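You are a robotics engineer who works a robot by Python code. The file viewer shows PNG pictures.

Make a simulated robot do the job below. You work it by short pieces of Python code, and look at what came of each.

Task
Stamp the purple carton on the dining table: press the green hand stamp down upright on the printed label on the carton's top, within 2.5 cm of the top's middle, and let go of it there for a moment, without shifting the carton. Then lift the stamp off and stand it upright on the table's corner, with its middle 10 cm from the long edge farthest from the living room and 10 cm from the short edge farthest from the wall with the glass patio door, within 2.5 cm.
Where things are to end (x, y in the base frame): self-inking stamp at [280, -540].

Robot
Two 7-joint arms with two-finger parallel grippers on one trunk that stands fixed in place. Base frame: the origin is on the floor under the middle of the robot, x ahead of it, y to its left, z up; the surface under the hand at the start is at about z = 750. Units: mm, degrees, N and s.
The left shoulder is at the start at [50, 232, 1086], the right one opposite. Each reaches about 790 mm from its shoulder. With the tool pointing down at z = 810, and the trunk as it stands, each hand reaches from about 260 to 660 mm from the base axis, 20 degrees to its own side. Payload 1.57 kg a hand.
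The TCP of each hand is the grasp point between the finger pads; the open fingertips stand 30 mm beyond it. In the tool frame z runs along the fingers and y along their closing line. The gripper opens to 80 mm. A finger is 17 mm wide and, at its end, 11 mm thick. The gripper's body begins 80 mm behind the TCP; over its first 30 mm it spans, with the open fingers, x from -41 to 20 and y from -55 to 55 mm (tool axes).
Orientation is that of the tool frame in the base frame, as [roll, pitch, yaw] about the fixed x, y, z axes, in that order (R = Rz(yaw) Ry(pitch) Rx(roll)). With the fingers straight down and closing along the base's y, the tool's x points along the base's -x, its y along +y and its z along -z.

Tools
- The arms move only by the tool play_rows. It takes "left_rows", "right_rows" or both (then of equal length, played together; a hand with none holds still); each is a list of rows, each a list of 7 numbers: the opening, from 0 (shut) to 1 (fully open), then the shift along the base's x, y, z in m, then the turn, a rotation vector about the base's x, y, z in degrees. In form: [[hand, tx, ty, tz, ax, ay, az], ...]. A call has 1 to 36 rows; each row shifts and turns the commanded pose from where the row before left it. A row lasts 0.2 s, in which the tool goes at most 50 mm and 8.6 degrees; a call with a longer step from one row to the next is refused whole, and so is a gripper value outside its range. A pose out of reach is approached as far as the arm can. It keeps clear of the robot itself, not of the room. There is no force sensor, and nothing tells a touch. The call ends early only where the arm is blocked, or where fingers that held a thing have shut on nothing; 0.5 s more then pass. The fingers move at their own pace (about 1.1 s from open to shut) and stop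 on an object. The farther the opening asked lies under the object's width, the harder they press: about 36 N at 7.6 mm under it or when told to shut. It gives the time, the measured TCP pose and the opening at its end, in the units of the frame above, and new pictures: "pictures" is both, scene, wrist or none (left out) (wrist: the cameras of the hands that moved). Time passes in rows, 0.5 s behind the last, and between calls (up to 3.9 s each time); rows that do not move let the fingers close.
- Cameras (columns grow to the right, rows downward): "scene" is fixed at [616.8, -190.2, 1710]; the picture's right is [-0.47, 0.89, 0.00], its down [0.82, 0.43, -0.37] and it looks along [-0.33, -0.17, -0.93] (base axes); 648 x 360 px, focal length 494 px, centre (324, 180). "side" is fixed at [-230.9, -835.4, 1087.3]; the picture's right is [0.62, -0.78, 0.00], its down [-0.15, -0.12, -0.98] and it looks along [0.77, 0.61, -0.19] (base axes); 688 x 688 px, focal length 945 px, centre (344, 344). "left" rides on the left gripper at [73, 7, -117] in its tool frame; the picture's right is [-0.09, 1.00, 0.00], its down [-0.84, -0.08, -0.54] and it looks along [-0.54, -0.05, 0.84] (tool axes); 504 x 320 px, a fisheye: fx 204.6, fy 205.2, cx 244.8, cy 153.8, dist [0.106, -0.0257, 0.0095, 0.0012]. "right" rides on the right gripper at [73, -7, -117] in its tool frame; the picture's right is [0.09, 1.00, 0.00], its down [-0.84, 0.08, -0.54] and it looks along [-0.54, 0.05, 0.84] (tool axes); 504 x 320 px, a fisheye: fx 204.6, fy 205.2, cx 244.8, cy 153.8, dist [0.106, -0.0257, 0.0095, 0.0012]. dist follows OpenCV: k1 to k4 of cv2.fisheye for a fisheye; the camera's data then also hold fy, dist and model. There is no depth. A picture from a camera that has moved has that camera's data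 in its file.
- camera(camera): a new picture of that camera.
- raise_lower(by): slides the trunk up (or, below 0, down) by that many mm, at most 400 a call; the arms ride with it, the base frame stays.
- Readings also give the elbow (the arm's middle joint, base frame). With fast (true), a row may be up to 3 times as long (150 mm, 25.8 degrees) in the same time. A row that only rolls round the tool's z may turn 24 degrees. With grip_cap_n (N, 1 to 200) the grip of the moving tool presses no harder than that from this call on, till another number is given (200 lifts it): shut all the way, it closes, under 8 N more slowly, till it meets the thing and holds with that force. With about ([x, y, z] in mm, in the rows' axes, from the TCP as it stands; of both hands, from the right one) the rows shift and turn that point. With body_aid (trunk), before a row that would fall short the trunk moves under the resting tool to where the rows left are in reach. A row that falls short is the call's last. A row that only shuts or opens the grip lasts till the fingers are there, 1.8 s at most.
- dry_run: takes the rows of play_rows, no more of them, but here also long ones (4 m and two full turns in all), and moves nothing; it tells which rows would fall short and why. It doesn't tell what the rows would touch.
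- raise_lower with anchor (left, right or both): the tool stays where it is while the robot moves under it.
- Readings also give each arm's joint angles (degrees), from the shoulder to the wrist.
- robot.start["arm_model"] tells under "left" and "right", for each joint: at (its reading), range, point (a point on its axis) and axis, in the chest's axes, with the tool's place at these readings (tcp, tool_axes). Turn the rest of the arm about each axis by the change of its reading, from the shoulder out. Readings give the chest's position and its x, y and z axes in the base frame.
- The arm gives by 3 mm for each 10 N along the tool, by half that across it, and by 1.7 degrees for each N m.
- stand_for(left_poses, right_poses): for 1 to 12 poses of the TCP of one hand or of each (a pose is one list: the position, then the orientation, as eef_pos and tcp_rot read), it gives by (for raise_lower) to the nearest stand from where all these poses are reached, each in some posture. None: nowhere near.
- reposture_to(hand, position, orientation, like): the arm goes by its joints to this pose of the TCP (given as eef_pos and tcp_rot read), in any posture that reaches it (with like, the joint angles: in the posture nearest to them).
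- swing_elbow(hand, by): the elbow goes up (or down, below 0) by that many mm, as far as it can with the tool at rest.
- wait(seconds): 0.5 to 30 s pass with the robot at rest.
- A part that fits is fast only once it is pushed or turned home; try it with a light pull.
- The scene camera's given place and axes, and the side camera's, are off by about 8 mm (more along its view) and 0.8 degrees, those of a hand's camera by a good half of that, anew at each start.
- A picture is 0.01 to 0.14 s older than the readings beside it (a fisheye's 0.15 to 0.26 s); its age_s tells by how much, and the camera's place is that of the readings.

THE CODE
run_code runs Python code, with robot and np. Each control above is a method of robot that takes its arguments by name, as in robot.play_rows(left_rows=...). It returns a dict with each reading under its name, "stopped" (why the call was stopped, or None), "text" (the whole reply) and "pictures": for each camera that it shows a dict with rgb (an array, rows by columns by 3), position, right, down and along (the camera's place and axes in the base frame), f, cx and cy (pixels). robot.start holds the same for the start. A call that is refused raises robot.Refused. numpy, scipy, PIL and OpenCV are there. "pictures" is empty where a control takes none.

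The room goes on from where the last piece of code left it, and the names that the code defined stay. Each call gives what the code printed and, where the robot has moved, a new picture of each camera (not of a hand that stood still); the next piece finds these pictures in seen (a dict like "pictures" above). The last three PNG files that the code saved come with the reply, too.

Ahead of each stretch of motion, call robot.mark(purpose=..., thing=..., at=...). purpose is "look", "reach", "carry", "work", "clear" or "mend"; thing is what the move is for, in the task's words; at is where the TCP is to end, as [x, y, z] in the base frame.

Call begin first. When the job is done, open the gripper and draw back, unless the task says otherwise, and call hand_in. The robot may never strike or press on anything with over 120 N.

Request:
begin()

```text
The code runs in /workdir/runs/start0.
time_s: 0.0
left_eef_pos: [406.9, -58.6, 1126.3]
left_tcp_rot: [179.9, 0.1, -179.9]
left_opening: 80.0
left_joint angles: [119.5, -4.9, -80.5, 59.4, -66.9, 109.7, -109.1]
left_elbow: [301.3, 185.9, 1233.0]
right_eef_pos: [322.9, -367.9, 1116.0]
right_tcp_rot: [180.0, 0.1, 179.9]
right_opening: 80.0
right_joint angles: [-2.7, 120.3, 29.7, 104.0, -53.0, 104.6, -152.2]
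right_elbow: [74.0, -482.1, 1241.3]
trunk travel left (down, up): [-254.0, 188.0]
chest position: [-0.4, 0.4, 1085.8]
chest axes: [[1.0, 0.0, 0.0], [0.0, 1.0, 0.0], [0.0, 0.0, 1.0]]
at 0 s; pictures: scene, right, left, side
```

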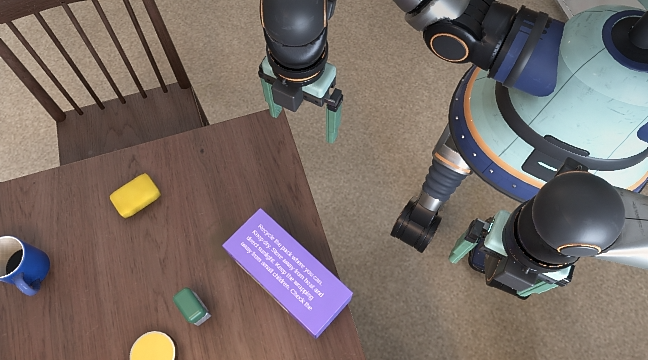

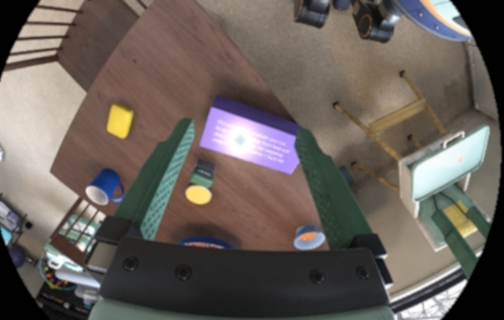

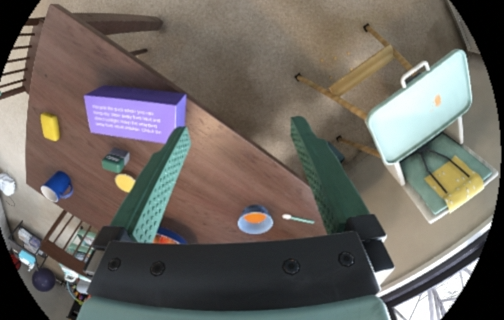

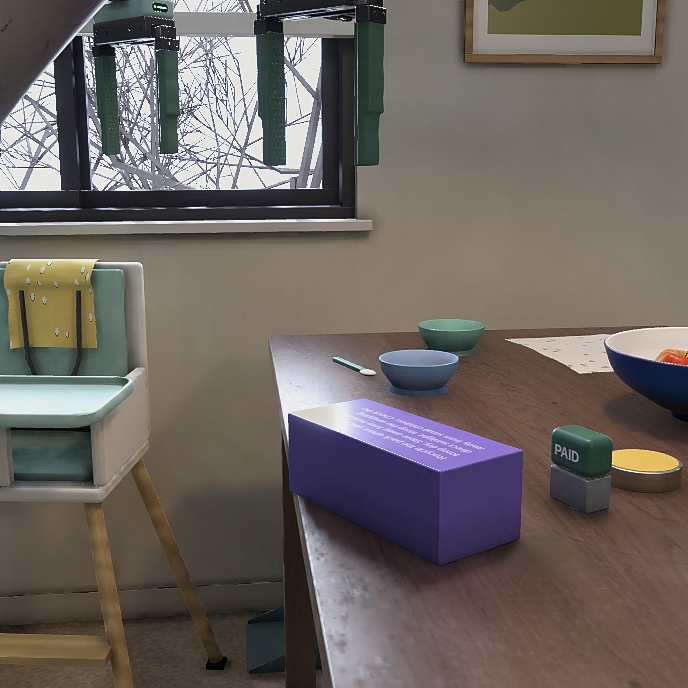

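```python
from PIL import Image
import cv2, json
s=robot.start
print(s.keys())
for k,v in s['pictures'].items():
    print(k,{a:(b if a!='rgb' else b.shape) for a,b in v.items()})
print(s['arm_model'])
P=s['pictures']
def crop(p,box,sc,name):
    im=Image.fromarray(np.asarray(p['rgb']).astype(np.uint8)).crop(box)
    im=im.resize((int(im.width*sc),int(im.height*sc)),Image.BICUBIC); im.save(name)
crop(P['scene'],(100,80,400,360),4,'a.png')
crop(P['side'],(260,360,688,600),3,'b.png')
crop(P['right'],(120,60,360,260),5,'c.png')
```

```text
dict_keys(['stopped', 'text', 'time_s', 'left_eef_pos', 'left_tcp_rot', 'left_opening', 'left_joint angles', 'left_elbow', 'right_eef_pos', 'right_tcp_rot', 'right_opening', 'right_joint angles', 'right_elbow', 'trunk travel left (down, up)', 'chest position', 'chest axes', 'pictures', 'arm_model'])
scene {'position': array([ 616.8, -190.2, 1710. ]), 'right': array([-0.4653,  0.8851,  0.    ]), 'down': array([ 0.8212,  0.4317, -0.3732]), 'along': array([-0.3303, -0.1737, -0.9278]), 'f': 494.5, 'cx': 324.0, 'cy': 180.0, 'age_s': 0.099, 'rgb': (360, 648, 3)}
right {'position': array([ 249.7, -373.7, 1232.9]), 'right': array([-9.190e-02,  9.957e-01, -4.000e-04]), 'down': array([0.837 , 0.0775, 0.5416]), 'along': array([ 0.5394,  0.0495, -0.8406]), 'f': 204.6, 'cx': 244.8, 'cy': 153.8, 'fy': 205.2, 'dist': array([ 0.106 , -0.0257,  0.0095,  0.0012]), 'model': 'fisheye', 'age_s': 0.2, 'rgb': (320, 504, 3)}
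left {'position': array([ 334.3,  -50.7, 1244.2]), 'right': array([9.150e-02, 9.958e-01, 1.000e-04]), 'down': array([ 0.836 , -0.0769,  0.5433]), 'along': array([ 0.541 , -0.0496, -0.8396]), 'f': 204.6, 'cx': 244.8, 'cy': 153.8, 'fy': 205.2, 'dist': array([ 0.106 , -0.0257,  0.0095,  0.0012]), 'model': 'fisheye', 'age_s': 0.254, 'rgb': (320, 504, 3)}
side {'position': array([-230.9, -835.4, 1087.3]), 'right': array([ 0.6206, -0.7841,  0.    ]), 'down': array([-0.1497, -0.1184, -0.9816]), 'along': array([ 0.7697,  0.6092, -0.1909]), 'f': 945.1, 'cx': 344.0, 'cy': 344.0, 'age_s': 0.113, 'rgb': (688, 688, 3)}
{'left': {'at': [119.49, -4.9, -80.51, 59.37, -66.87, 109.7, -109.09], 'range': [[-66.0, 170.0], [-23.0, 147.0], [-147.0, 147.0], [2.0, 144.0], [-164.0, 164.0], [-115.0, 115.0], [-172.0, 172.0]], 'point': [[50.0, 167.7, 0.0], [50.0, 232.1, 0.0], [126.6, 224.6, 43.3], [302.3, 187.3, 146.5], [347.0, 114.8, 184.7], [406.9, -57.5, 250.2], [406.9, -57.6, 195.2]], 'axis': [[0.0, -1.0, 0.0], [-0.4923, 0.0, 0.8704], [-0.8672, 0.0853, -0.4905], [0.4733, -0.1642, -0.8654], [-0.309, 0.8891, -0.3377], [0.9445, 0.3284, 0.0003], [-0.0005, 0.0005, 1.0]], 'slides': [False, False, False, False, False, False, False], 'tcp': [407.0, -57.6, 40.2], 'tool_axes': [[-1.0, -0.0014, -0.0005], [-0.0014, 1.0, -0.0005], [0.0005, -0.0005, -1.0]]}, 'right': {'at': [-2.73, 120.28, 29.7, 103.97, -53.02, 104.64, -152.15], 'range': [[-66.0, 170.0], [-23.0, 147.0], [-147.0, 147.0], [2.0, 144.0], [-164.0, 164.0], [-115.0, 115.0], [-172.0, 172.0]], 'point': [[50.0, -167.7, 0.0], [50.0, -232.1, 0.0], [52.1, -308.4, 44.5], [74.8, -481.4, 156.1], [157.7, -455.8, 190.8], [323.5, -368.4, 239.8], [323.5, -368.4, 184.8]], 'axis': [[0.0, -1.0, 0.0], [-0.9989, 0.0, 0.0477], [0.024, -0.8635, 0.5037], [-0.4592, 0.438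, 0.7729], [0.8559, 0.451, 0.2529], [-0.4661, 0.8847, -0.0001], [0.0001, 0.0, -1.0]], 'slides': [False, False, False, False, False, False, False], 'tcp': [323.6, -368.4, 29.8], 'tool_axes': [[-1.0, 0.0011, -0.0001], [0.0011, 1.0, 0.0], [0.0001, 0.0, -1.0]]}}
at 0 s; pictures: a.png, b.png, c.png
```

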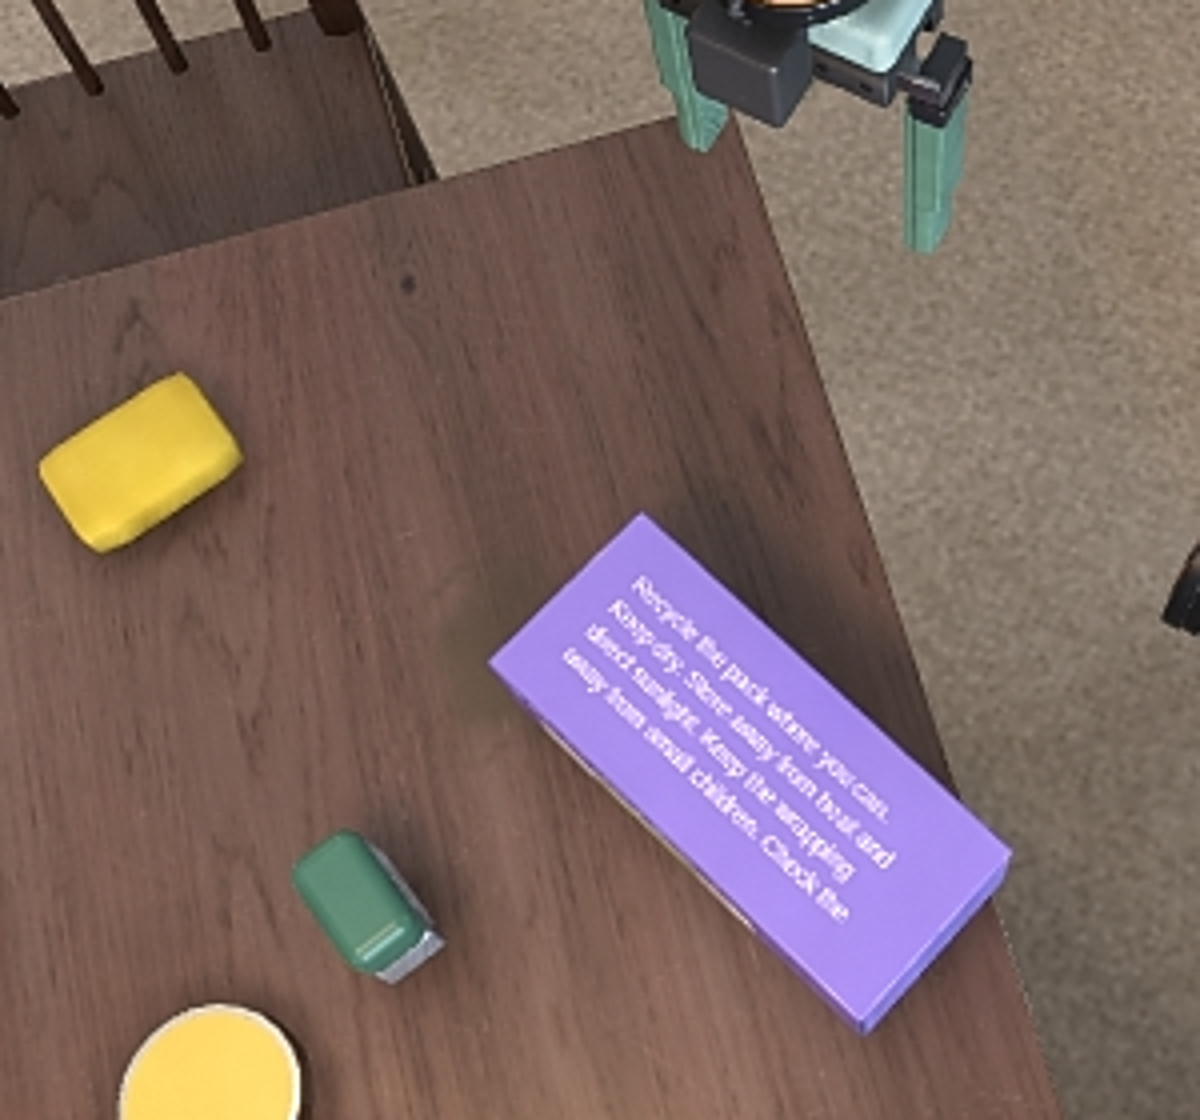

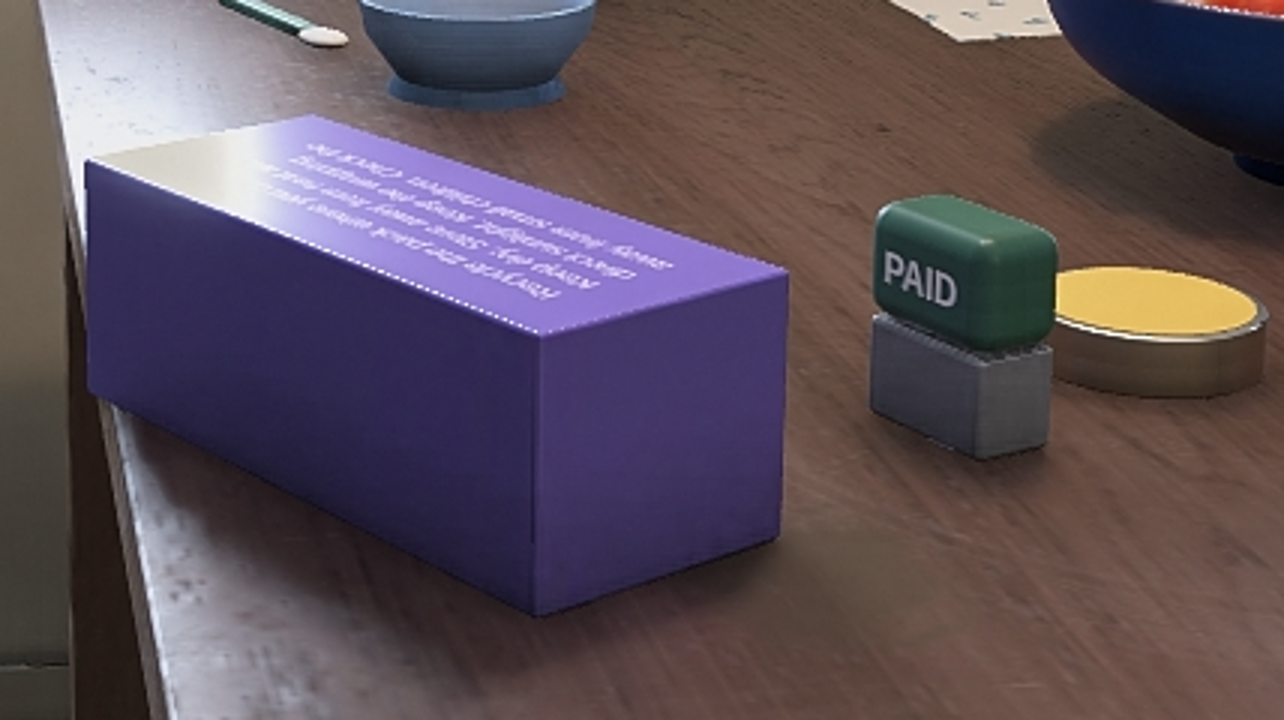

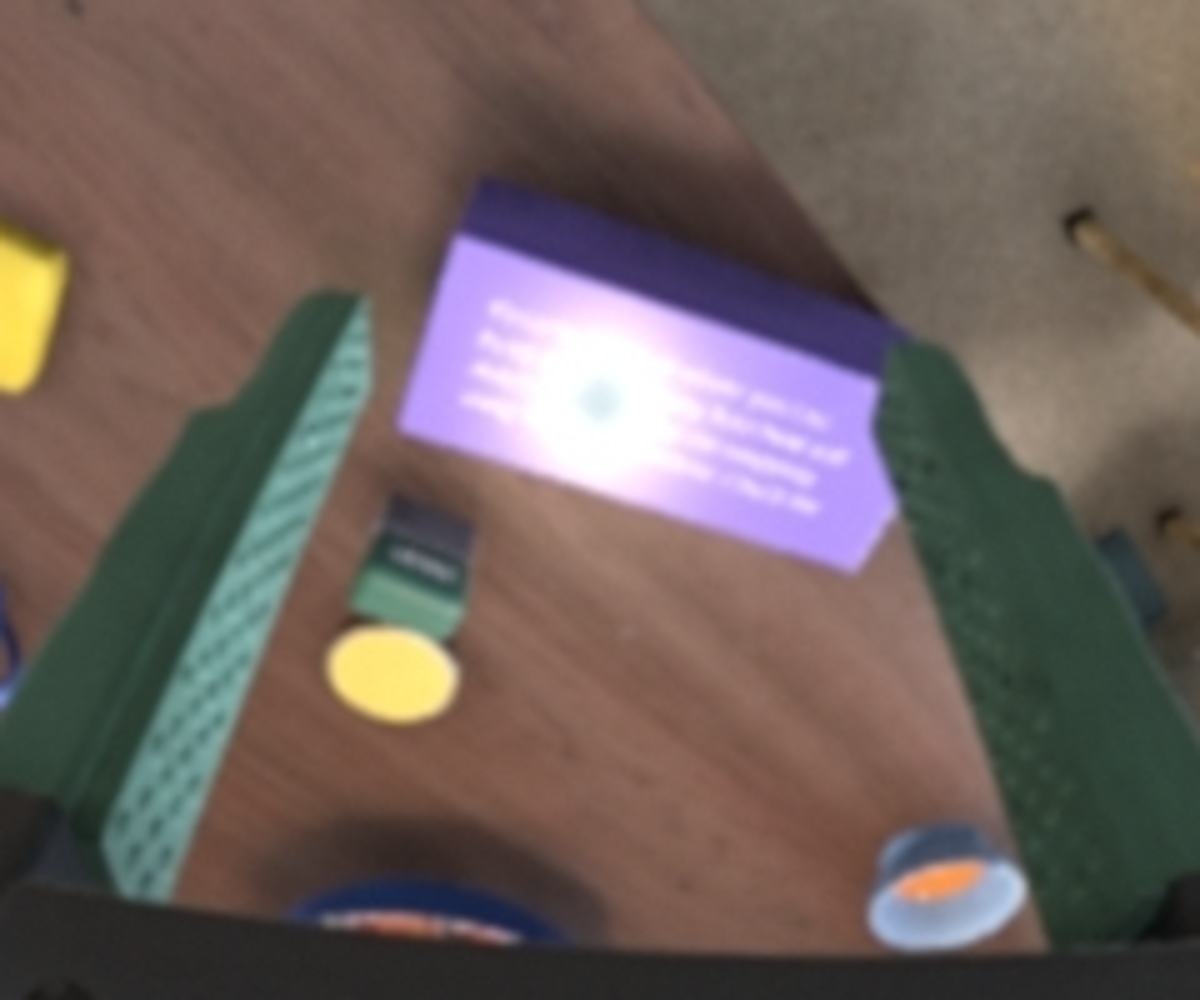

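```python
def ray(p,u,v):
    if p.get('model')=='fisheye':
        K=np.array([[p['f'],0,p['cx']],[0,p['fy'],p['cy']],[0,0,1]])
        x,y=cv2.fisheye.undistortPoints(np.array([[[u,v]]],float),K,np.array(p['dist']))[0,0]
    else:
        x=(u-p['cx'])/p['f']; y=(v-p['cy'])/p['f']
    d=np.array(p['along'])+x*np.array(p['right'])+y*np.array(p['down'])
    return np.array(p['position'],float),d/np.linalg.norm(d)
def proj(p,X):
    d=np.array(X,float)-p['position']
    c=np.array([d@p['right'],d@p['down'],d@p['along']])
    if p.get('model')=='fisheye':
        r=np.hypot(c[0],c[1]); th=np.arctan2(r,c[2]); k=p['dist']
        td=th*(1+k[0]*th**2+k[1]*th**4+k[2]*th**6+k[3]*th**8)
        return np.array([p['cx']+p['f']*td*c[0]/r,p['cy']+p['fy']*td*c[1]/r])
    return np.array([p['cx']+p['f']*c[0]/c[2],p['cy']+p['f']*c[1]/c[2]])
def tri(rs):
    A=np.zeros((3,3));b=np.zeros(3)
    for o,d in rs:
        M=np.eye(3)-np.outer(d,d);A+=M;b+=M@o
    X=np.linalg.solve(A,b)
    return X.round(1),[round(float(np.linalg.norm(np.cross(X-o,d))),1) for o,d in rs]
def onz(r,z):
    o,d=r; return (o+d*(z-o[2])/d[2]).round(1)
sc=lambda u,v:ray(P['scene'],100+u/4,80+v/4)
sd=lambda u,v:ray(P['side'],260+u/3,360+v/3)
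rt=lambda u,v:ray(P['right'],120+u/5-.5,60+v/5-.5)
print('A',tri([sc(642,513),sd(541,335)]),tri([sc(642,513),sd(541,335),rt(459,235)]))
print('B',tri([sc(489,662),sd(788,270)]),tri([sc(489,662),sd(788,270),rt(400,428)]))
print('C',tri([sc(862,1021),sd(313,115)]),tri([sc(862,1021),sd(313,115),rt(856,574)]))
print('D',tri([sc(1011,853),sd(86,160)]))
print('Abot',onz(sd(538,617),750),tri([sd(538,617),rt(482,176)]),'Bbot',onz(sd(779,538),750))
print('stamp top',tri([sc(352,892),sd(965,215)]),tri([sc(352,892),sd(965,215),rt(408,603)]))
print('stamp bot',[onz(sd(*q),750) for q in [(871,409),(979,459),(1047,444)]])
print('stamp bot sc',[onz(sc(*q),750) for q in [(444,942),(392,983)]])
print('tin',tri([sc(210,1092),sd(1155,300),rt(393,674)]))
print('table corner',onz(sc(733,104),750),[onz(sc(*q),750) for q in [(0,299),(436,181),(676,119),(745,150),(1058,1118)]])
print(proj(P['scene'],[280,-540,750]))
crop(P['scene'],(160,275,225,340),16,'a.png')
crop(P['side'],(535,410,625,525),10,'b.png')
crop(P['left'],(60,60,220,220),6,'c.png')
```

```text
A (array([ 409.5, -432.1,  832.7]), [1.0, 1.0]) (array([ 405.2, -432.2,  830.5]), [4.5, 3.4, 6.6])
B (array([ 503.8, -457.8,  833.3]), [0.3, 0.3]) (array([ 500.3, -458.1,  830.7]), [3.4, 3.6, 5.8])
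C (array([ 562.8, -235.1,  833.8]), [0.2, 0.2]) (array([ 561.2, -232.9,  832.6]), [2.5, 3.1, 5.5])
D (array([ 469.6, -209.8,  832.5]), [0.9, 0.9])
Abot [ 407.6 -433.1  750. ] (array([ 399.7, -433.4,  751.7]), [4.1, 4.1]) Bbot [ 500.7 -459.4  750. ]
stamp top (array([ 619.1, -460.3,  824. ]), [1.3, 1.3]) (array([ 616. , -460.1,  820.4]), [2.5, 5.2, 6.6])
stamp bot [array([ 620.3, -430.6,  750. ]), array([ 599.5, -479.2,  750. ]), array([ 626., -491.,  750.])]
stamp bot sc [array([ 617.8, -430.3,  750. ]), array([ 644.8, -441.8,  750. ])]
tin (array([ 721.2, -484.1,  769. ]), [1.2, 7.1, 7.0])
table corner [ 160.1 -532.9  750. ] [array([ 446.2, -820.5,  750. ]), array([ 277.8, -653. ,  750. ]), array([ 183.1, -556.2,  750. ]), array([ 182.3, -512.7,  750. ]), array([ 553.3, -140.1,  750. ])]
[252.85383974 147.74500461]
at 0 s; pictures: a.png, b.png, c.png
```

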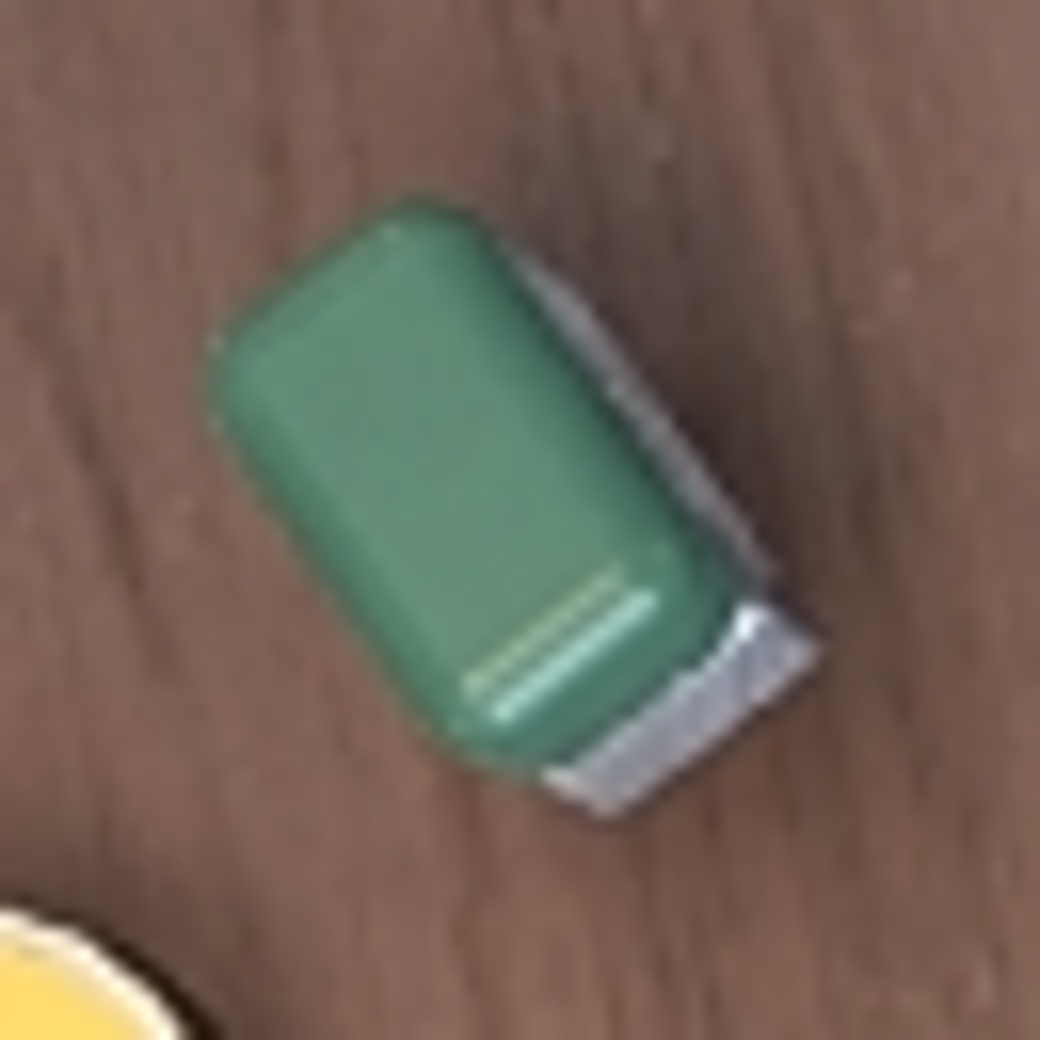

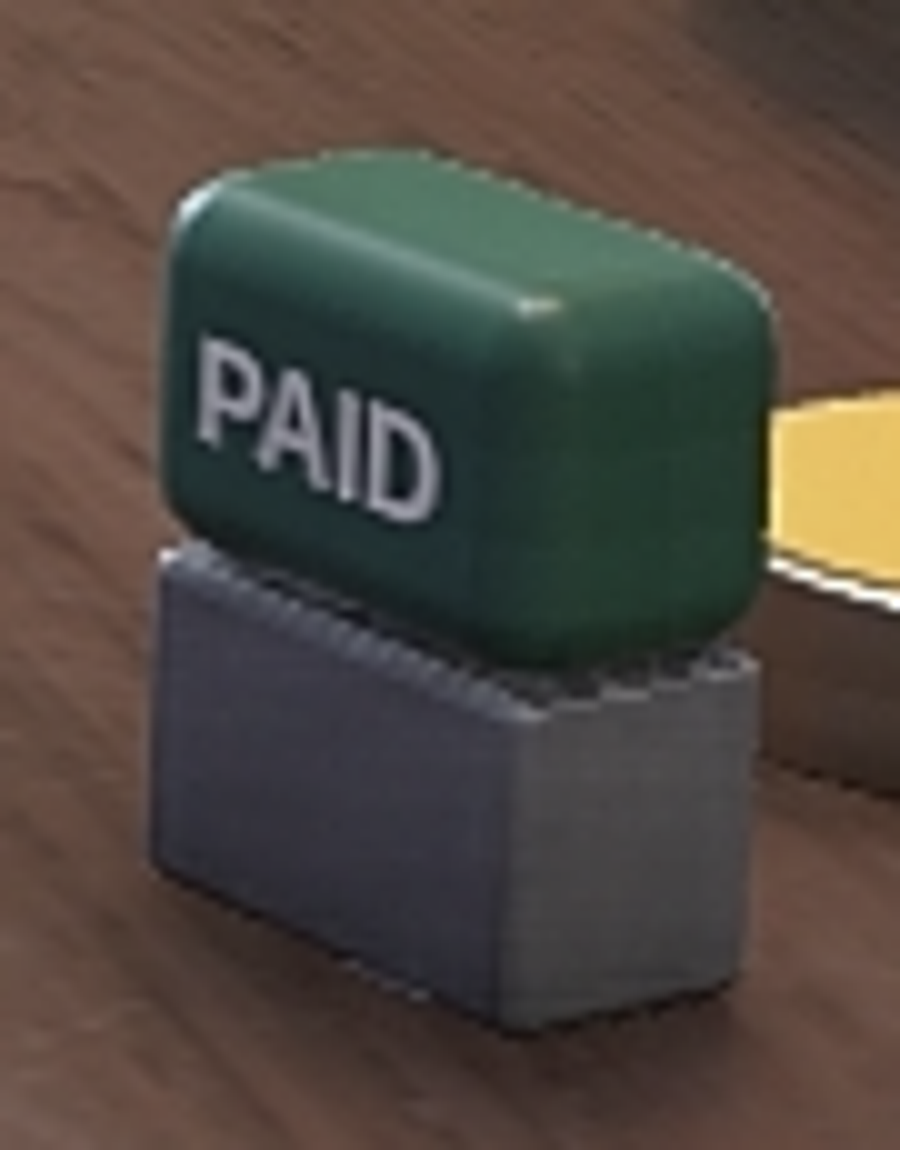

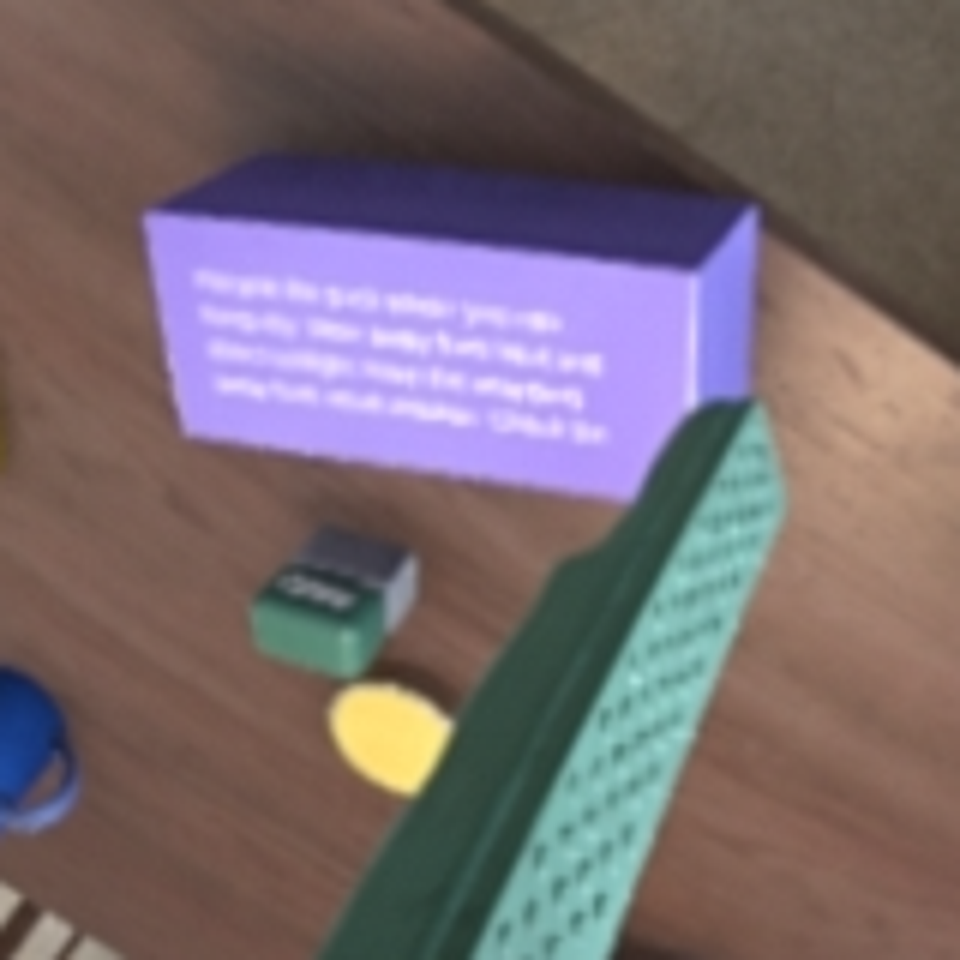

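```python
from scipy.spatial.transform import Rotation as Rot
from PIL import ImageDraw
def Rof(rpy): return Rot.from_euler('xyz',rpy,degrees=True)
def overlay(p,box,sc_,name,polys=(),pts=()):
    im=Image.fromarray(np.asarray(p['rgb']).astype(np.uint8)).crop(box)
    im=im.resize((int(im.width*sc_),int(im.height*sc_)),Image.BICUBIC); d=ImageDraw.Draw(im)
    off=.5 if p.get('model')=='fisheye' else 0
    f=lambda X:tuple((proj(p,X)+off-np.array(box[:2]))*sc_)
    for pl in polys:
        q=[f(X) for X in pl]; d.line(q+[q[0]],fill=(255,0,0),width=1)
    for X in pts:
        u,v=f(X); d.ellipse((u-3,v-3,u+3,v+3),outline=(255,255,0))
    im.save(name)
def tips(pos,rpy,op):
    R=Rof(rpy); out=[]
    for sg in (-1,1):
        out.append([np.array(pos)+R.apply([x,sg*(op/2+y),30]) for x,y in [(-8.5,0),(8.5,0),(8.5,11),(-8.5,11)]])
    return out
T=tips(s['right_eef_pos'],s['right_tcp_rot'],80)+tips(s['left_eef_pos'],s['left_tcp_rot'],80)
overlay(P['scene'],(245,60,365,160),9,'a.png',T)
overlay(P['side'],(80,90,400,200),4,'b.png',T)
overlay(P['right'],(140,90,350,200),6,'c.png',T[:2])
def ori(yaw,tilt):
    return Rot.from_euler('z',yaw,degrees=True)*Rot.from_euler('y',-tilt,degrees=True)*Rof([180,0,180])
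R0=Rof(s['right_tcp_rot']);p0=np.array(s['right_eef_pos'])
for tilt in (0,15,20,25):
    R=ori(-23,tilt); print(tilt,R.apply([0,0,1]).round(2))
    w=[p0,np.array([617,-459,812])-80*R.apply([0,0,1]),[617,-459,812],[610,-455,925],[483,-333,925],[483,-333,890],[483,-333,925],[280,-540,925],[280,-540,812],[265,-534,920]]
    rows=[[1,*((np.array(w[i+1])-w[i])/1000),*((R*R0.inv()).as_rotvec(degrees=True) if i==0 else [0,0,0])] for i in range(len(w)-1)]
    print(robot.dry_run(right_rows=[[float(x) for x in r] for r in rows])['text'])
```

```text
0 [ 0.  0. -1.]
right hand would fall short: row 1, 2, 3, 4 (row 1: joint 1, 2 at its end (1 is at the shoulder); short by 68.0 mm and 4.0 degrees; another posture of the arm reaches the last pose; with body_aid the robot looks for a place from which the rows are in reach)
15 [ 0.24 -0.1  -0.97]
right hand would fall short: row 2, 3 (row 2: joint 1, 2 at its end (1 is at the shoulder); short by 60.0 mm and 0.0 degrees; another posture of the arm reaches the last pose; with body_aid the robot looks for a place from which the rows are in reach)
20 [ 0.31 -0.13 -0.94]
right hand would fall short: row 2, 3 (row 2: joint 1, 2 at its end (1 is at the shoulder); short by 34.0 mm and 0.0 degrees; another posture of the arm reaches the last pose; with body_aid the robot looks for a place from which the rows are in reach)
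25 [ 0.39 -0.17 -0.91]
right hand would fall short: row 2 (row 2: joint 1, 2 at its end (1 is at the shoulder); short by 19.0 mm and 0.0 degrees; another posture of the arm reaches the last pose; with body_aid the robot looks for a place from which the rows are in reach)
at 0 s; pictures: scene, side, a.png, b.png, c.png
```

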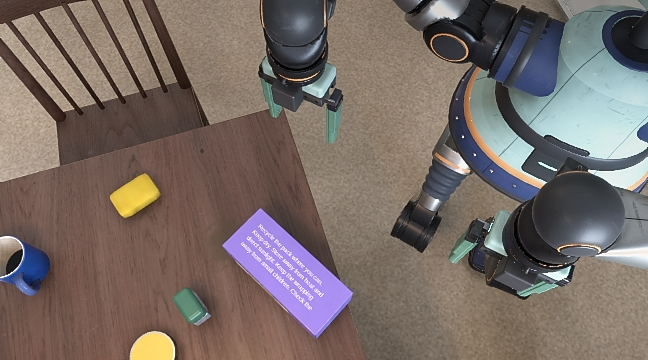

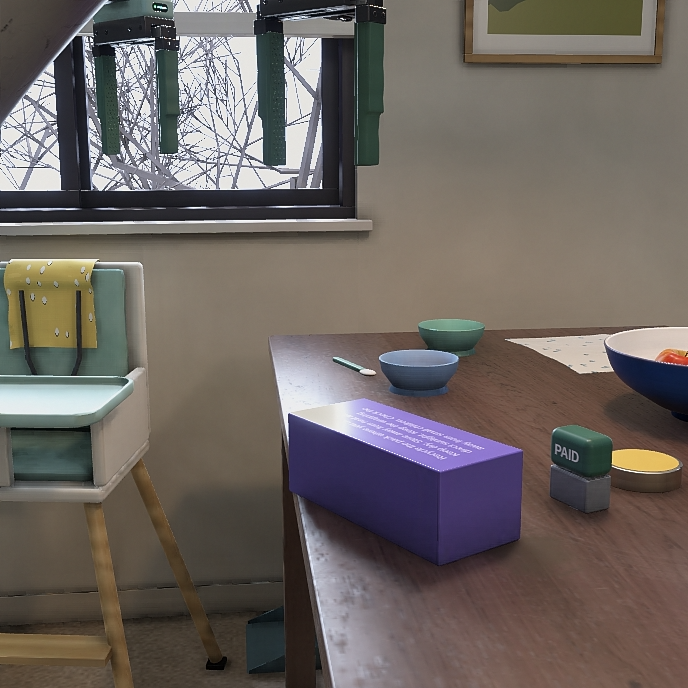

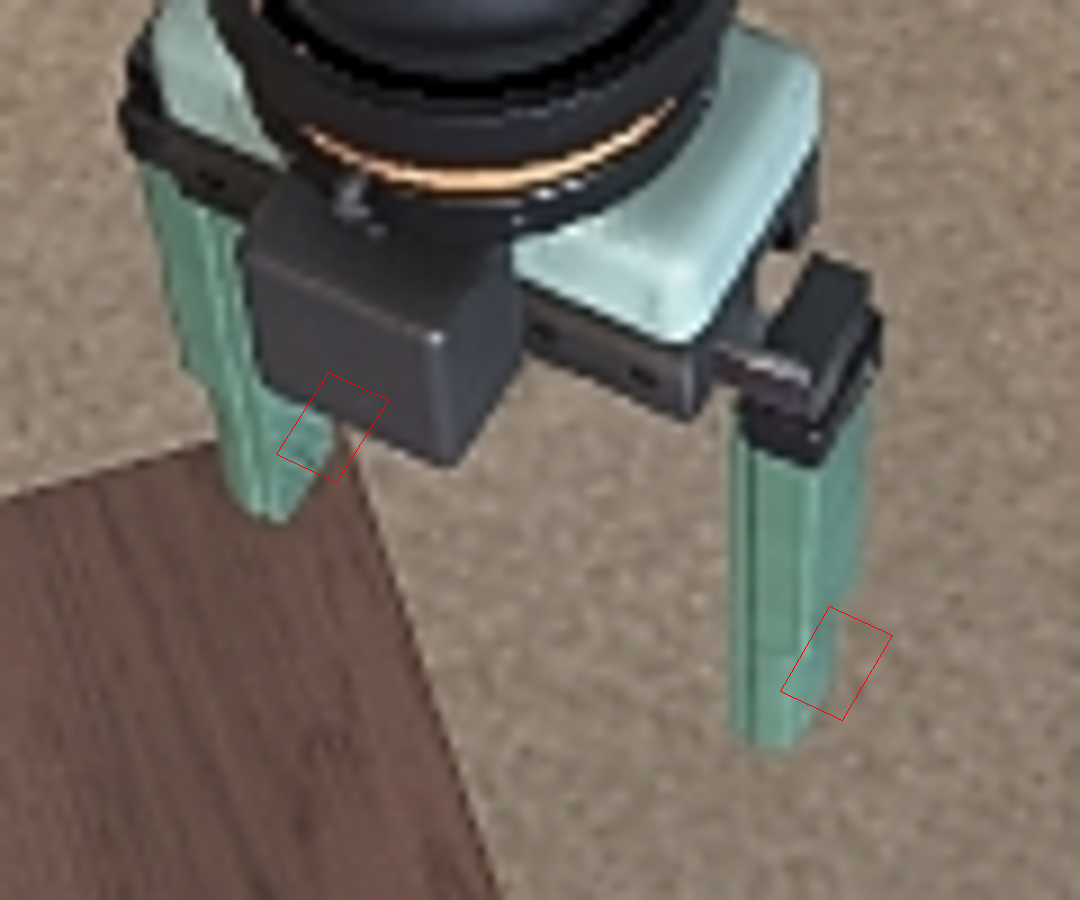

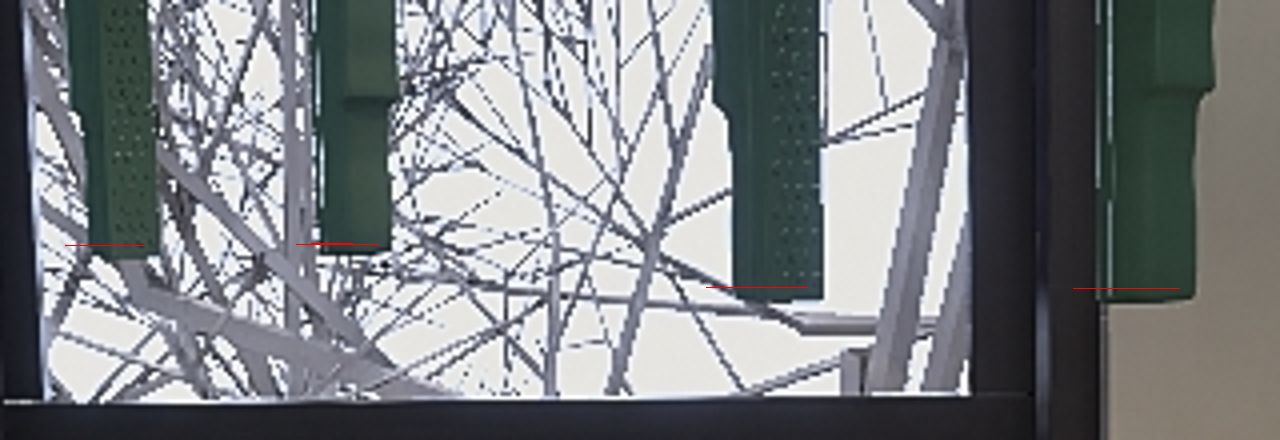

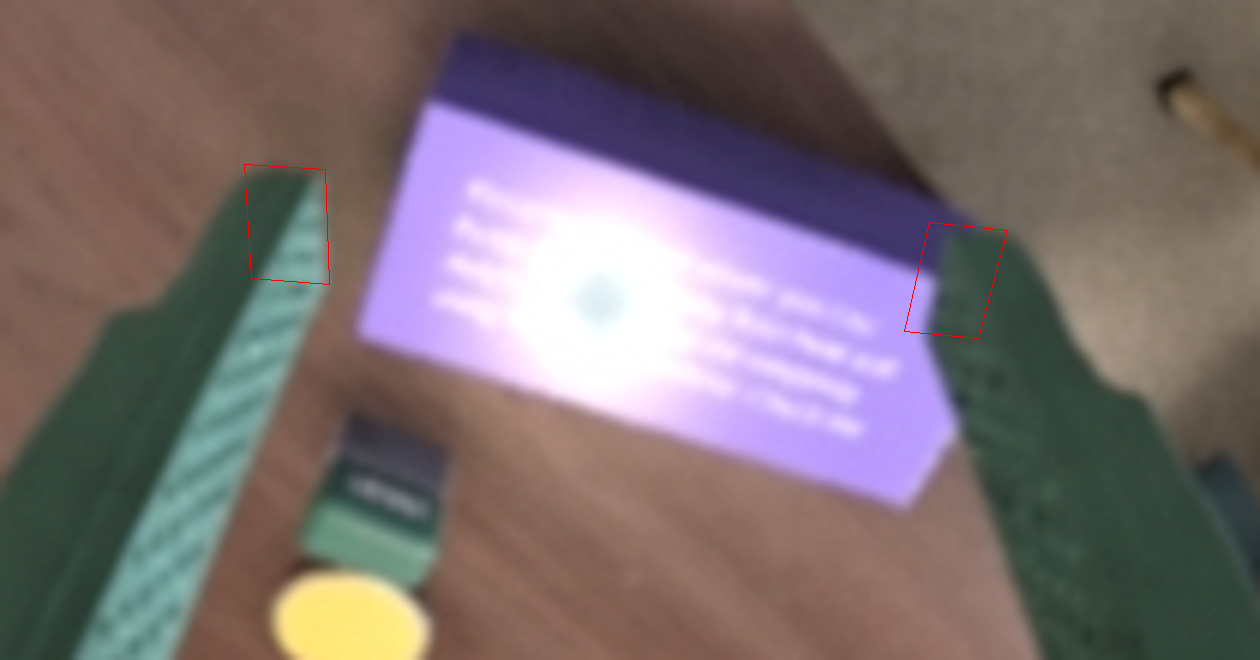

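```python
from scipy.optimize import least_squares
AM=s['arm_model']['right']
def fk(q,chest=np.array([-0.4,0.4,1085.8]),full=False):
    R=np.eye(3);t=np.zeros(3);pts=[]
    for i in range(7):
        a=np.array(AM['axis'][i]);a/=np.linalg.norm(a);p=np.array(AM['point'][i])
        pts.append(R@p+t+chest)
        Ri=Rot.from_rotvec(a*np.radians(q[i]-AM['at'][i])).as_matrix()
        t=t+R@(p-Ri@p);R=R@Ri
    X=R@np.array(AM['tcp'])+t+chest; Rt=Rot.from_matrix(R@np.array(AM['tool_axes']).T)
    return (X,Rt,pts) if full else (X,Rt)
lo,hi=np.array(AM['range']).T
def ik(X,R,q0,chest=np.array([-0.4,0.4,1085.8]),w=0.01):
    def f(q):
        x,r=fk(q,chest); return np.r_[x-X,3*(r*R.inv()).as_rotvec(degrees=True),w*(q-q0)]
    r=least_squares(f,np.clip(q0,lo+1.1,hi-1.1),bounds=(lo+1,hi-1))
    return r.x,np.linalg.norm(r.fun[:6])
q0=np.array(s['right_joint angles'])
for tilt in (10,15,20,25):
    R=ori(-23,tilt)
    for seed in ([80,30,-30,40,-30,70,-150],[90,40,-70,40,-70,70,-100],[70,25,0,30,0,-80,0],[90,40,70,40,-70,70,-150]):
        q,e=ik(np.array([607,-456,812]),R,np.array(seed,float))
        print(tilt,q.round(0),round(e,1),fk(q,full=True)[2][3].round(0))

# bundle adjustment
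def adj(p,d):
    B=np.array([p['right'],p['down'],p['along']]).T
    B2=B@Rot.from_rotvec(np.radians(d[3:])).as_matrix()
    o=dict(p);o['position']=p['position']+B@d[:3];o['right'],o['down'],o['along']=B2.T
    return o
cams=['scene','side','right','left']
S_=lambda u,v:(100+u/4,80+v/4); D_=lambda u,v:(260+u/3,360+v/3); R_=lambda u,v:(120+u/5-.5,60+v/5-.5); L_=lambda u,v:(60+u/6-.5,60+v/6-.5)
# model: table z, carton (cx,cy,yaw,L,W,top), stamp (cx,cy,yaw,L,W,top)
def model(m):
    zt=m[0];o={}
    for pre,(cx,cy,yw,L,W,top) in (('',m[1:7]),('s',m[7:13])):
        u=np.array([np.cos(np.radians(yw)),np.sin(np.radians(yw))]);v=np.array([-u[1],u[0]])
        for n,(a,b) in dict(A=(-1,-1),B=(1,-1),C=(1,1),D=(-1,1)).items():
            xy=np.array([cx,cy])+a*u*W/2+b*v*L/2
            o[pre+n]=np.r_[xy,top];o[pre+n+'b']=np.r_[xy,zt]
        o[pre+'top']=np.array([cx,cy,top])
    return o
pr=np.array(s['right_eef_pos']);pl=np.array(s['left_eef_pos'])
obs=[('scene',P['scene'],'A',S_(642,513),.5),('scene',P['scene'],'B',S_(489,662),.5),('scene',P['scene'],'C',S_(862,1021),.5),('scene',P['scene'],'D',S_(1011,853),.5),
('side',P['side'],'A',D_(541,335),.7),('side',P['side'],'B',D_(788,270),.7),('side',P['side'],'C',D_(313,115),.7),('side',P['side'],'D',D_(86,160),.7),('side',P['side'],'Ab',D_(538,617),.7),('side',P['side'],'Bb',D_(779,538),.7),('side',P['side'],'Db',D_(89,390),1),
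('right',P['right'],'A',R_(459,235),.6),('right',P['right'],'B',R_(400,428),.6),('right',P['right'],'C',R_(856,574),.6),('right',P['right'],'Ab',R_(482,176),.8),
('left',P['left'],'A',L_(145,212),.6),('left',P['left'],'B',L_(186,433),.6),('left',P['left'],'D',L_(697,271),.6),('left',P['left'],'Db',L_(757,203),.8),('left',P['left'],'Ab',L_(257,154),1),
('scene',P['scene'],'stop',(160+462/16,275+468/16),.7),('side',P['side'],'stop',(535+470/10,410+222/10),1),('right',P['right'],'stop',R_(408,607),1),('left',P['left'],'stop',L_(306,643),1),
('side',P['side'],'sDb',(535+150/10,410+868/10),.7),('side',P['side'],'sAb',(535+513/10,410+1036/10),.7),('side',P['side'],'sBb',(535+745/10,410+982/10),.7),
('scene',P['scene'],'sDb',(160+826/16,275+652/16),.5),('scene',P['scene'],'sCb',(160+608/16,275+822/16),.5),
('scene',P['scene'],pr+[8.5,-45.5,-30],(245+256/9,60+517/9),.8),('scene',P['scene'],pr+[8.5,45.5,-30],(245+762/9,60+750/9),.8),
('side',P['side'],pr+[0,-45.5,-30],(80+1147/4,90+301/4),1.2),('side',P['side'],pr+[0,45.5,-30],(80+778/4,90+300/4),1.2),
('side',P['side'],pl+[0,-45.5,-30],(80+354/4,90+254/4),1.2),('side',P['side'],pl+[0,45.5,-30],(80+123/4,90+257/4),1.2),
('right',P['right'],pr+[-8.5,0,-30],None,1.5),
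]
obs=obs[:-1]+[('right',P['right'],pr+[-8.5,-40,-30],(140+320/6-.5,90+172/6-.5),1.5),('right',P['right'],pr+[-8.5,40,-30],(140+946/6-.5,90+230/6-.5),1.5),('right',P['right'],pr+[8.5,-40,-30],(140+328/6-.5,90+282/6-.5),1.5),('right',P['right'],pr+[8.5,40,-30],(140+926/6-.5,90+336/6-.5),1.5)]
def BA(obs,m0,model=model):
    n=len(m0)
    def f(x):
        M=model(x[:n]);d=x[n:].reshape(4,6);r=[]
        for c,p,k,uv,sg in obs:
            X=M[k] if isinstance(k,str) else k
            r+=list((proj(adj(p,d[cams.index(c)]),X)-uv)/sg)
        sig=np.array([[5,5,8,.5,.5,.5]]*2+[[3,3,4,.3,.3,.3]]*2)
        return np.r_[r,(d/sig).ravel(),(x[0]-750)/5]
    r=least_squares(f,np.r_[m0,np.zeros(24)])
    sd_=np.sqrt(np.diag(np.linalg.inv(r.jac.T@r.jac)))
    return r.x[:n],r.x[n:].reshape(4,6),sd_[:n],r.fun
m,dc,sg,res=BA(obs,[750,485,-334,-15,230,97,832,620,-460,-23,53,29,824])
np.set_printoptions(suppress=True,linewidth=160)
print(m.round(1));print(sg.round(1));print(dc.round(2));print(res[:2*len(obs)].round(1))
ps=adj(P['scene'],dc[0])
print([onz(ray(ps,*S_(*q)),m[0]) for q in [(733,104),(0,299),(436,181),(676,119),(745,150),(1058,1118)]])
```

```text
10 [  81.   37.  -85.   32.  -96.   74. -162.] 0.0 [ 293. -394. 1050.]
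10 [  83.   37.  -91.   32.  -92.   73. -162.] 0.0 [ 294. -394. 1055.]
10 [ 66.  21.   4.  32.   4. -89.   3.] 0.0 [ 307. -341.  992.]
10 [  84.   19.  146.    3.   32.   74. -171.] 22.3 [ 321. -338. 1042.]
15 [  79.   43.  -81.   45. -103.   71. -155.] 0.0 [ 273. -420. 1044.]
15 [  83.   44.  -92.   45.  -95.   68. -154.] 0.0 [ 275. -420. 1057.]
15 [ 58.  21.   6.  45.   5. -90.   4.] 0.0 [ 293. -340.  959.]
15 [  84.   19.  146.    3.   31.   72. -171.] 27.7 [ 321. -337. 1040.]
20 [  75.   48.  -78.   54. -109.   68. -149.] 0.0 [ 256. -436. 1036.]
20 [  82.   48.  -93.   54. -100.   63. -148.] 0.0 [ 259. -437. 1057.]
20 [ 53.  21.   7.  54.   6. -89.   4.] 0.0 [ 280. -339.  935.]
20 [  84.   19.  146.    3.   31.   69. -171.] 35.9 [ 321. -337. 1039.]
25 [  71.   51.  -74.   61. -115.   65. -144.] 0.0 [ 242. -448. 1027.]
25 [  82.   52.  -93.   61. -105.   59. -141.] 0.0 [ 246. -450. 1057.]
25 [ 48.  20.   8.  61.   6. -87.   5.] 0.0 [ 266. -337.  915.]
25 [  83.   19.  146.    3.   31.   67. -171.] 45.3 [ 321. -336. 1037.]
[ 753.9  476.4 -331.6  -15.5  231.1   96.6  836.8  609.5 -458.2  -23.4   52.9   29.9  825.4]
[2.  1.4 1.  0.2 1.2 0.7 1.5 2.1 1.5 1.1 1.2 0.9 2. ]
[[ 3.65 -1.66 -3.32  0.44  0.29  0.46]
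 [-0.78 -3.39  2.13 -0.1  -0.33  0.4 ]
 [-0.76 -1.42  4.19 -0.29 -0.1  -0.16]
 [ 0.62 -0.16  2.42 -0.04  0.06  0.28]]
[-0.2  0.2  0.5 -0.3 -0.1  0.1  0.6 -0.5  0.   0.1  0.   0.2 -0.1  0.2 -0.1 -0.5 -0.2  0.7  0.5 -0.8  0.5  0.5 -0.2  0.5 -0.2  0.3  0.  -0.4  0.6  0.2  0.1
  0.  -0.1 -0.5  0.1  0.4 -0.2  0.3  0.8 -0.3 -2.   0.   0.   0.6 -0.3  0.5 -0.6 -0.3 -0.4 -0.2 -0.5 -0.1 -0.  -0.2 -0.2  0.1  0.6 -0.2  0.3  0.3  0.1  0.2
  0.3 -0.8 -0.3 -0.3  0.5  0.2  0.2  0.3  0.6 -0.4  0.  -0.8  0.2  0.4 -0.8 -0.1]
[array([ 145.7, -528.8,  753.9]), array([ 430.7, -819.3,  753.9]), array([ 263.1, -650.2,  753.9]), array([ 168.7, -552.3,  753.9]), array([ 168.3, -508.7,  753.9]), array([ 544.5, -138.3,  753.9])]
at 0 s; pictures: none, as the robot has not moved
```

```python
for tilt in (8,12,15):
    R=ori(-23.4,tilt);zt=R.apply([0,0,1])
    G=np.array([609.5,-458.2,805])-8*zt
    pre=G-100*zt
    q,e=ik(pre,R,np.array([85,50,-85,55,-95,80,-150.]))
    print(tilt,'pre',pre.round(0),q.round(0),round(e,1))
    for t in np.linspace(0,1,9):
        X,Rt,pts=fk(q0+(q-q0)*t,full=True);print('   ',X.round(0),Rt.apply([0,0,1]).round(2),pts[3].round(0))
    off=G-np.array([609.5,-458.2,754])
    for X,yw in [(G,-23.4),(G+[0,0,105],-23.4),(np.array([476,-332,837])+off,-15.5),(np.array([476,-332,870])+off,-15.5),(np.array([284,-535,870])+off,-23),(np.array([284,-535,754])+off,-23),(np.array([284,-535,754])+off,-45)]:
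        q,e=ik(X,ori(yw,tilt),q);print(X.round(0),yw,q.round(0),round(e,1),fk(q,full=True)[2][3].round(0))
```

```text
8 pre [ 596. -452.  912.] [  92.   41.  -86.   38.  -96.   87. -159.] 0.0
    [ 323. -368. 1116.] [ 0.  0. -1.] [  74. -481. 1242.]
    [ 338. -439. 1099.] [ 0.12  0.15 -0.98] [  51. -506. 1195.]
    [ 353. -495. 1057.] [ 0.2   0.27 -0.94] [  49. -521. 1143.]
    [ 378. -522.  997.] [ 0.24  0.37 -0.9 ] [  67. -526. 1094.]
    [ 414. -522.  936.] [ 0.22  0.42 -0.88] [ 103. -521. 1057.]
    [ 457. -501.  888.] [ 0.17  0.42 -0.89] [ 150. -505. 1037.]
    [ 504. -474.  863.] [ 0.12  0.35 -0.93] [ 202. -480. 1038.]
    [ 550. -455.  868.] [ 0.09  0.19 -0.98] [ 250. -447. 1059.]
    [ 596. -452.  912.] [ 0.13 -0.06 -0.99] [ 286. -408. 1097.]
[ 608. -458.  813.] -23.4 [  82.   32.  -85.   21.  -95.   76. -168.] 0.0 [ 308. -371. 1052.]
[ 608. -458.  918.] -23.4 [  93.   34.  -86.   24.  -96.   87. -166.] 0.0 [ 305. -379. 1102.]
[ 475. -332.  896.] -15.5 [  90.   61.  -87.   99.  -96.   89. -127.] 0.0 [ 208. -480. 1087.]
[ 475. -332.  929.] -15.5 [  93.   61.  -85.   98.  -94.   93. -128.] 0.0 [ 210. -479. 1097.]
[ 283. -535.  929.] -23 [  96.  108.  -84.  111.  -91.   94. -155.] 0.0 [ -24. -518. 1081.]
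[ 283. -535.  813.] -23 [  89.  108. -102.  111.  -98.   71. -153.] 0.0 [ -23. -518. 1083.]
[ 283. -535.  813.] -45 [  89.  107. -102.  112. -101.   73. -128.] 0.0 [ -17. -519. 1083.]
12 pre [ 589. -449.  911.] [  91.   47.  -86.   52.  -98.   84. -152.] 0.0
    [ 323. -368. 1116.] [ 0.  0. -1.] [  74. -481. 1242.]
    [ 336. -434. 1098.] [ 0.11  0.13 -0.99] [  51. -504. 1199.]
    [ 351. -485. 1059.] [ 0.19  0.23 -0.95] [  46. -520. 1151.]
    [ 374. -513. 1005.] [ 0.23  0.3  -0.92] [  60. -526. 1105.]
    [ 408. -515.  950.] [ 0.23  0.35 -0.91] [  91. -523. 1069.]
    [ 450. -498.  905.] [ 0.2   0.35 -0.92] [ 133. -512. 1047.]
    [ 496. -474.  879.] [ 0.16  0.28 -0.95] [ 181. -493. 1044.]
    [ 542. -455.  879.] [ 0.15  0.13 -0.98] [ 227. -466. 1060.]
    [ 589. -449.  911.] [ 0.19 -0.08 -0.98] [ 264. -434. 1093.]
[ 608. -458.  813.] -23.4 [  81.   40.  -86.   37.  -97.   72. -159.] 0.0 [ 286. -405. 1050.]
[ 608. -458.  918.] -23.4 [  93.   41.  -85.   39.  -98.   84. -159.] 0.0 [ 285. -410. 1098.]
[ 474. -331.  896.] -15.5 [  89.   63.  -86.  103.  -99.   86. -125.] 0.0 [ 200. -486. 1086.]
[ 474. -331.  929.] -15.5 [  93.   63.  -85.  102.  -97.   91. -126.] 0.0 [ 202. -484. 1096.]
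[ 282. -534.  929.] -23 [  96.  111.  -84.  114.  -93.   90. -154.] 0.0 [ -38. -513. 1079.]
[ 282. -534.  813.] -23 [  90.  111. -103.  114. -101.   67. -152.] 0.0 [ -36. -514. 1082.]
[ 282. -534.  813.] -45 [  90.  109. -104.  115. -106.   70. -125.] 0.0 [ -27. -517. 1081.]
15 pre [ 584. -447.  909.] [  91.   51.  -85.   60. -100.   82. -148.] 0.0
    [ 323. -368. 1116.] [ 0.  0. -1.] [  74. -481. 1242.]
    [ 336. -432. 1097.] [ 0.11  0.11 -0.99] [  51. -503. 1201.]
    [ 350. -481. 1059.] [ 0.19  0.2  -0.96] [  45. -519. 1155.]
    [ 372. -508. 1008.] [ 0.23  0.26 -0.94] [  57. -526. 1111.]
    [ 404. -512.  956.] [ 0.23  0.3  -0.92] [  84. -525. 1076.]
    [ 445. -497.  913.] [ 0.21  0.29 -0.93] [ 123. -516. 1053.]
    [ 490. -475.  887.] [ 0.19  0.23 -0.95] [ 168. -499. 1048.]
    [ 537. -455.  884.] [ 0.19  0.1  -0.98] [ 212. -477. 1061.]
    [ 584. -447.  909.] [ 0.24 -0.1  -0.97] [ 250. -448. 1090.]
[ 608. -457.  813.] -23.4 [  81.   43.  -86.   44. -100.   70. -154.] 0.0 [ 274. -420. 1050.]
[ 608. -457.  918.] -23.4 [  92.   45.  -85.   46. -100.   82. -155.] 0.0 [ 273. -424. 1095.]
[ 474. -331.  896.] -15.5 [  89.   65.  -86.  106. -102.   85. -123.] 0.0 [ 194. -489. 1084.]
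[ 474. -331.  929.] -15.5 [  92.   64.  -84.  105.  -99.   89. -124.] 0.0 [ 196. -488. 1094.]
[ 282. -534.  929.] -23 [  96.  113.  -84.  117.  -94.   87. -154.] 0.0 [ -49. -510. 1078.]
[ 282. -534.  813.] -23 [  90.  113. -104.  116. -104.   64. -151.] 0.0 [ -46. -511. 1081.]
[ 282. -534.  813.] -45 [  91.  110. -105.  117. -110.   69. -123.] 0.0 [ -34. -515. 1079.]
at 0 s; pictures: none, as the robot has not moved
```

```python
TILT=14;YAW=-23.4
R=ori(YAW,TILT);zt=R.apply([0,0,1])
G=np.array([609.5,-458.2,805])-8*zt
pre=G-135*zt
q,e=ik(pre,R,np.array([92,52,-85,60,-98,84,-148.]))
print(pre,q.round(0),e)
path=[fk(q0+(q-q0)*t) for t in np.linspace(0,1,21)]
low=min(min(p[2] for f_ in tips(X,Rt.as_euler('xyz',degrees=True),80) for p in f_) for X,Rt in path)
print('lowest tip',low)
assert low>870
fl=lambda v:[float(x) for x in v]
robot.mark(purpose='reach',thing='green hand stamp',at=fl(G))
r=robot.reposture_to(hand='right',position=fl(pre),orientation=fl(R.as_euler('xyz',degrees=True)),like=fl(q))
print(r['text'])
```

```text
[ 577.75043376 -444.46073581  943.75228886] [  95.   51.  -85.   60.  -99.   87. -148.] 0.00016470511508410806
lowest tip 864.4650261032334
Traceback (most recent call last):
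  File "code6", line 11, in <module>
    assert low>870
           ^^^^^^^
AssertionError
at 0 s; pictures: none, as the robot has not moved
```

```python
pre=G-155*zt
q,e=ik(pre,R,np.array([92,52,-80,60,-98,84,-148.]))
path=[fk(q0+(q-q0)*t) for t in np.linspace(0,1,21)]
low=min(min(p[2] for f_ in tips(X,Rt.as_euler('xyz',degrees=True),80) for p in f_) for X,Rt in path)
print(pre,q.round(0),e,'lowest tip',low)
assert low>870
robot.mark(purpose='reach',thing='green hand stamp',at=fl(G))
r=robot.reposture_to(hand='right',position=fl(pre),orientation=fl(R.as_euler('xyz',degrees=True)),like=fl(q))
print(r['text'])
```

```text
[ 573.30993499 -442.5391604   963.15820338] [  95.   51.  -82.   61. -101.   90. -148.] 0.00026630562685743043 lowest tip 880.1167047528008
Traceback (most recent call last):
  File "code7", line 8, in <module>
    robot.mark(purpose='reach',thing='green hand stamp',at=fl(G))
                                                           ^^
NameError: name 'fl' is not defined
at 0 s; pictures: none, as the robot has not moved
```

```python
fl=lambda v:[float(x) for x in v]
robot.mark(purpose='reach',thing='green hand stamp',at=fl(G))
r=robot.reposture_to(hand='right',position=fl(pre),orientation=fl(R.as_euler('xyz',degrees=True)),like=fl(q))
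print(r['text'])
```

```text
time_s: 3.8
left_eef_pos: [406.8, -58.8, 1126.4]
left_tcp_rot: [179.9, 0.1, -179.9]
left_opening: 80.0
left_joint angles: [119.8, -4.9, -80.8, 59.2, -66.5, 109.6, -109.2]
left_elbow: [301.5, 188.3, 1235.4]
right_eef_pos: [572.3, -442.1, 963.8]
right_tcp_rot: [180.0, 14.0, 156.5]
right_opening: 80.0
right_joint angles: [94.8, 51.1, -80.8, 60.8, -101.2, 90.9, -148.0]
right_elbow: [247.4, -448.6, 1101.4]
trunk travel left (down, up): [-254.0, 188.0]
chest position: [0.2, -1.0, 1086.0]
chest axes: [[1.0, 0.0, 0.0001], [0.0, 1.0, 0.0001], [-0.0001, -0.0001, 1.0]]
at 4 s; pictures: scene, right, side
```

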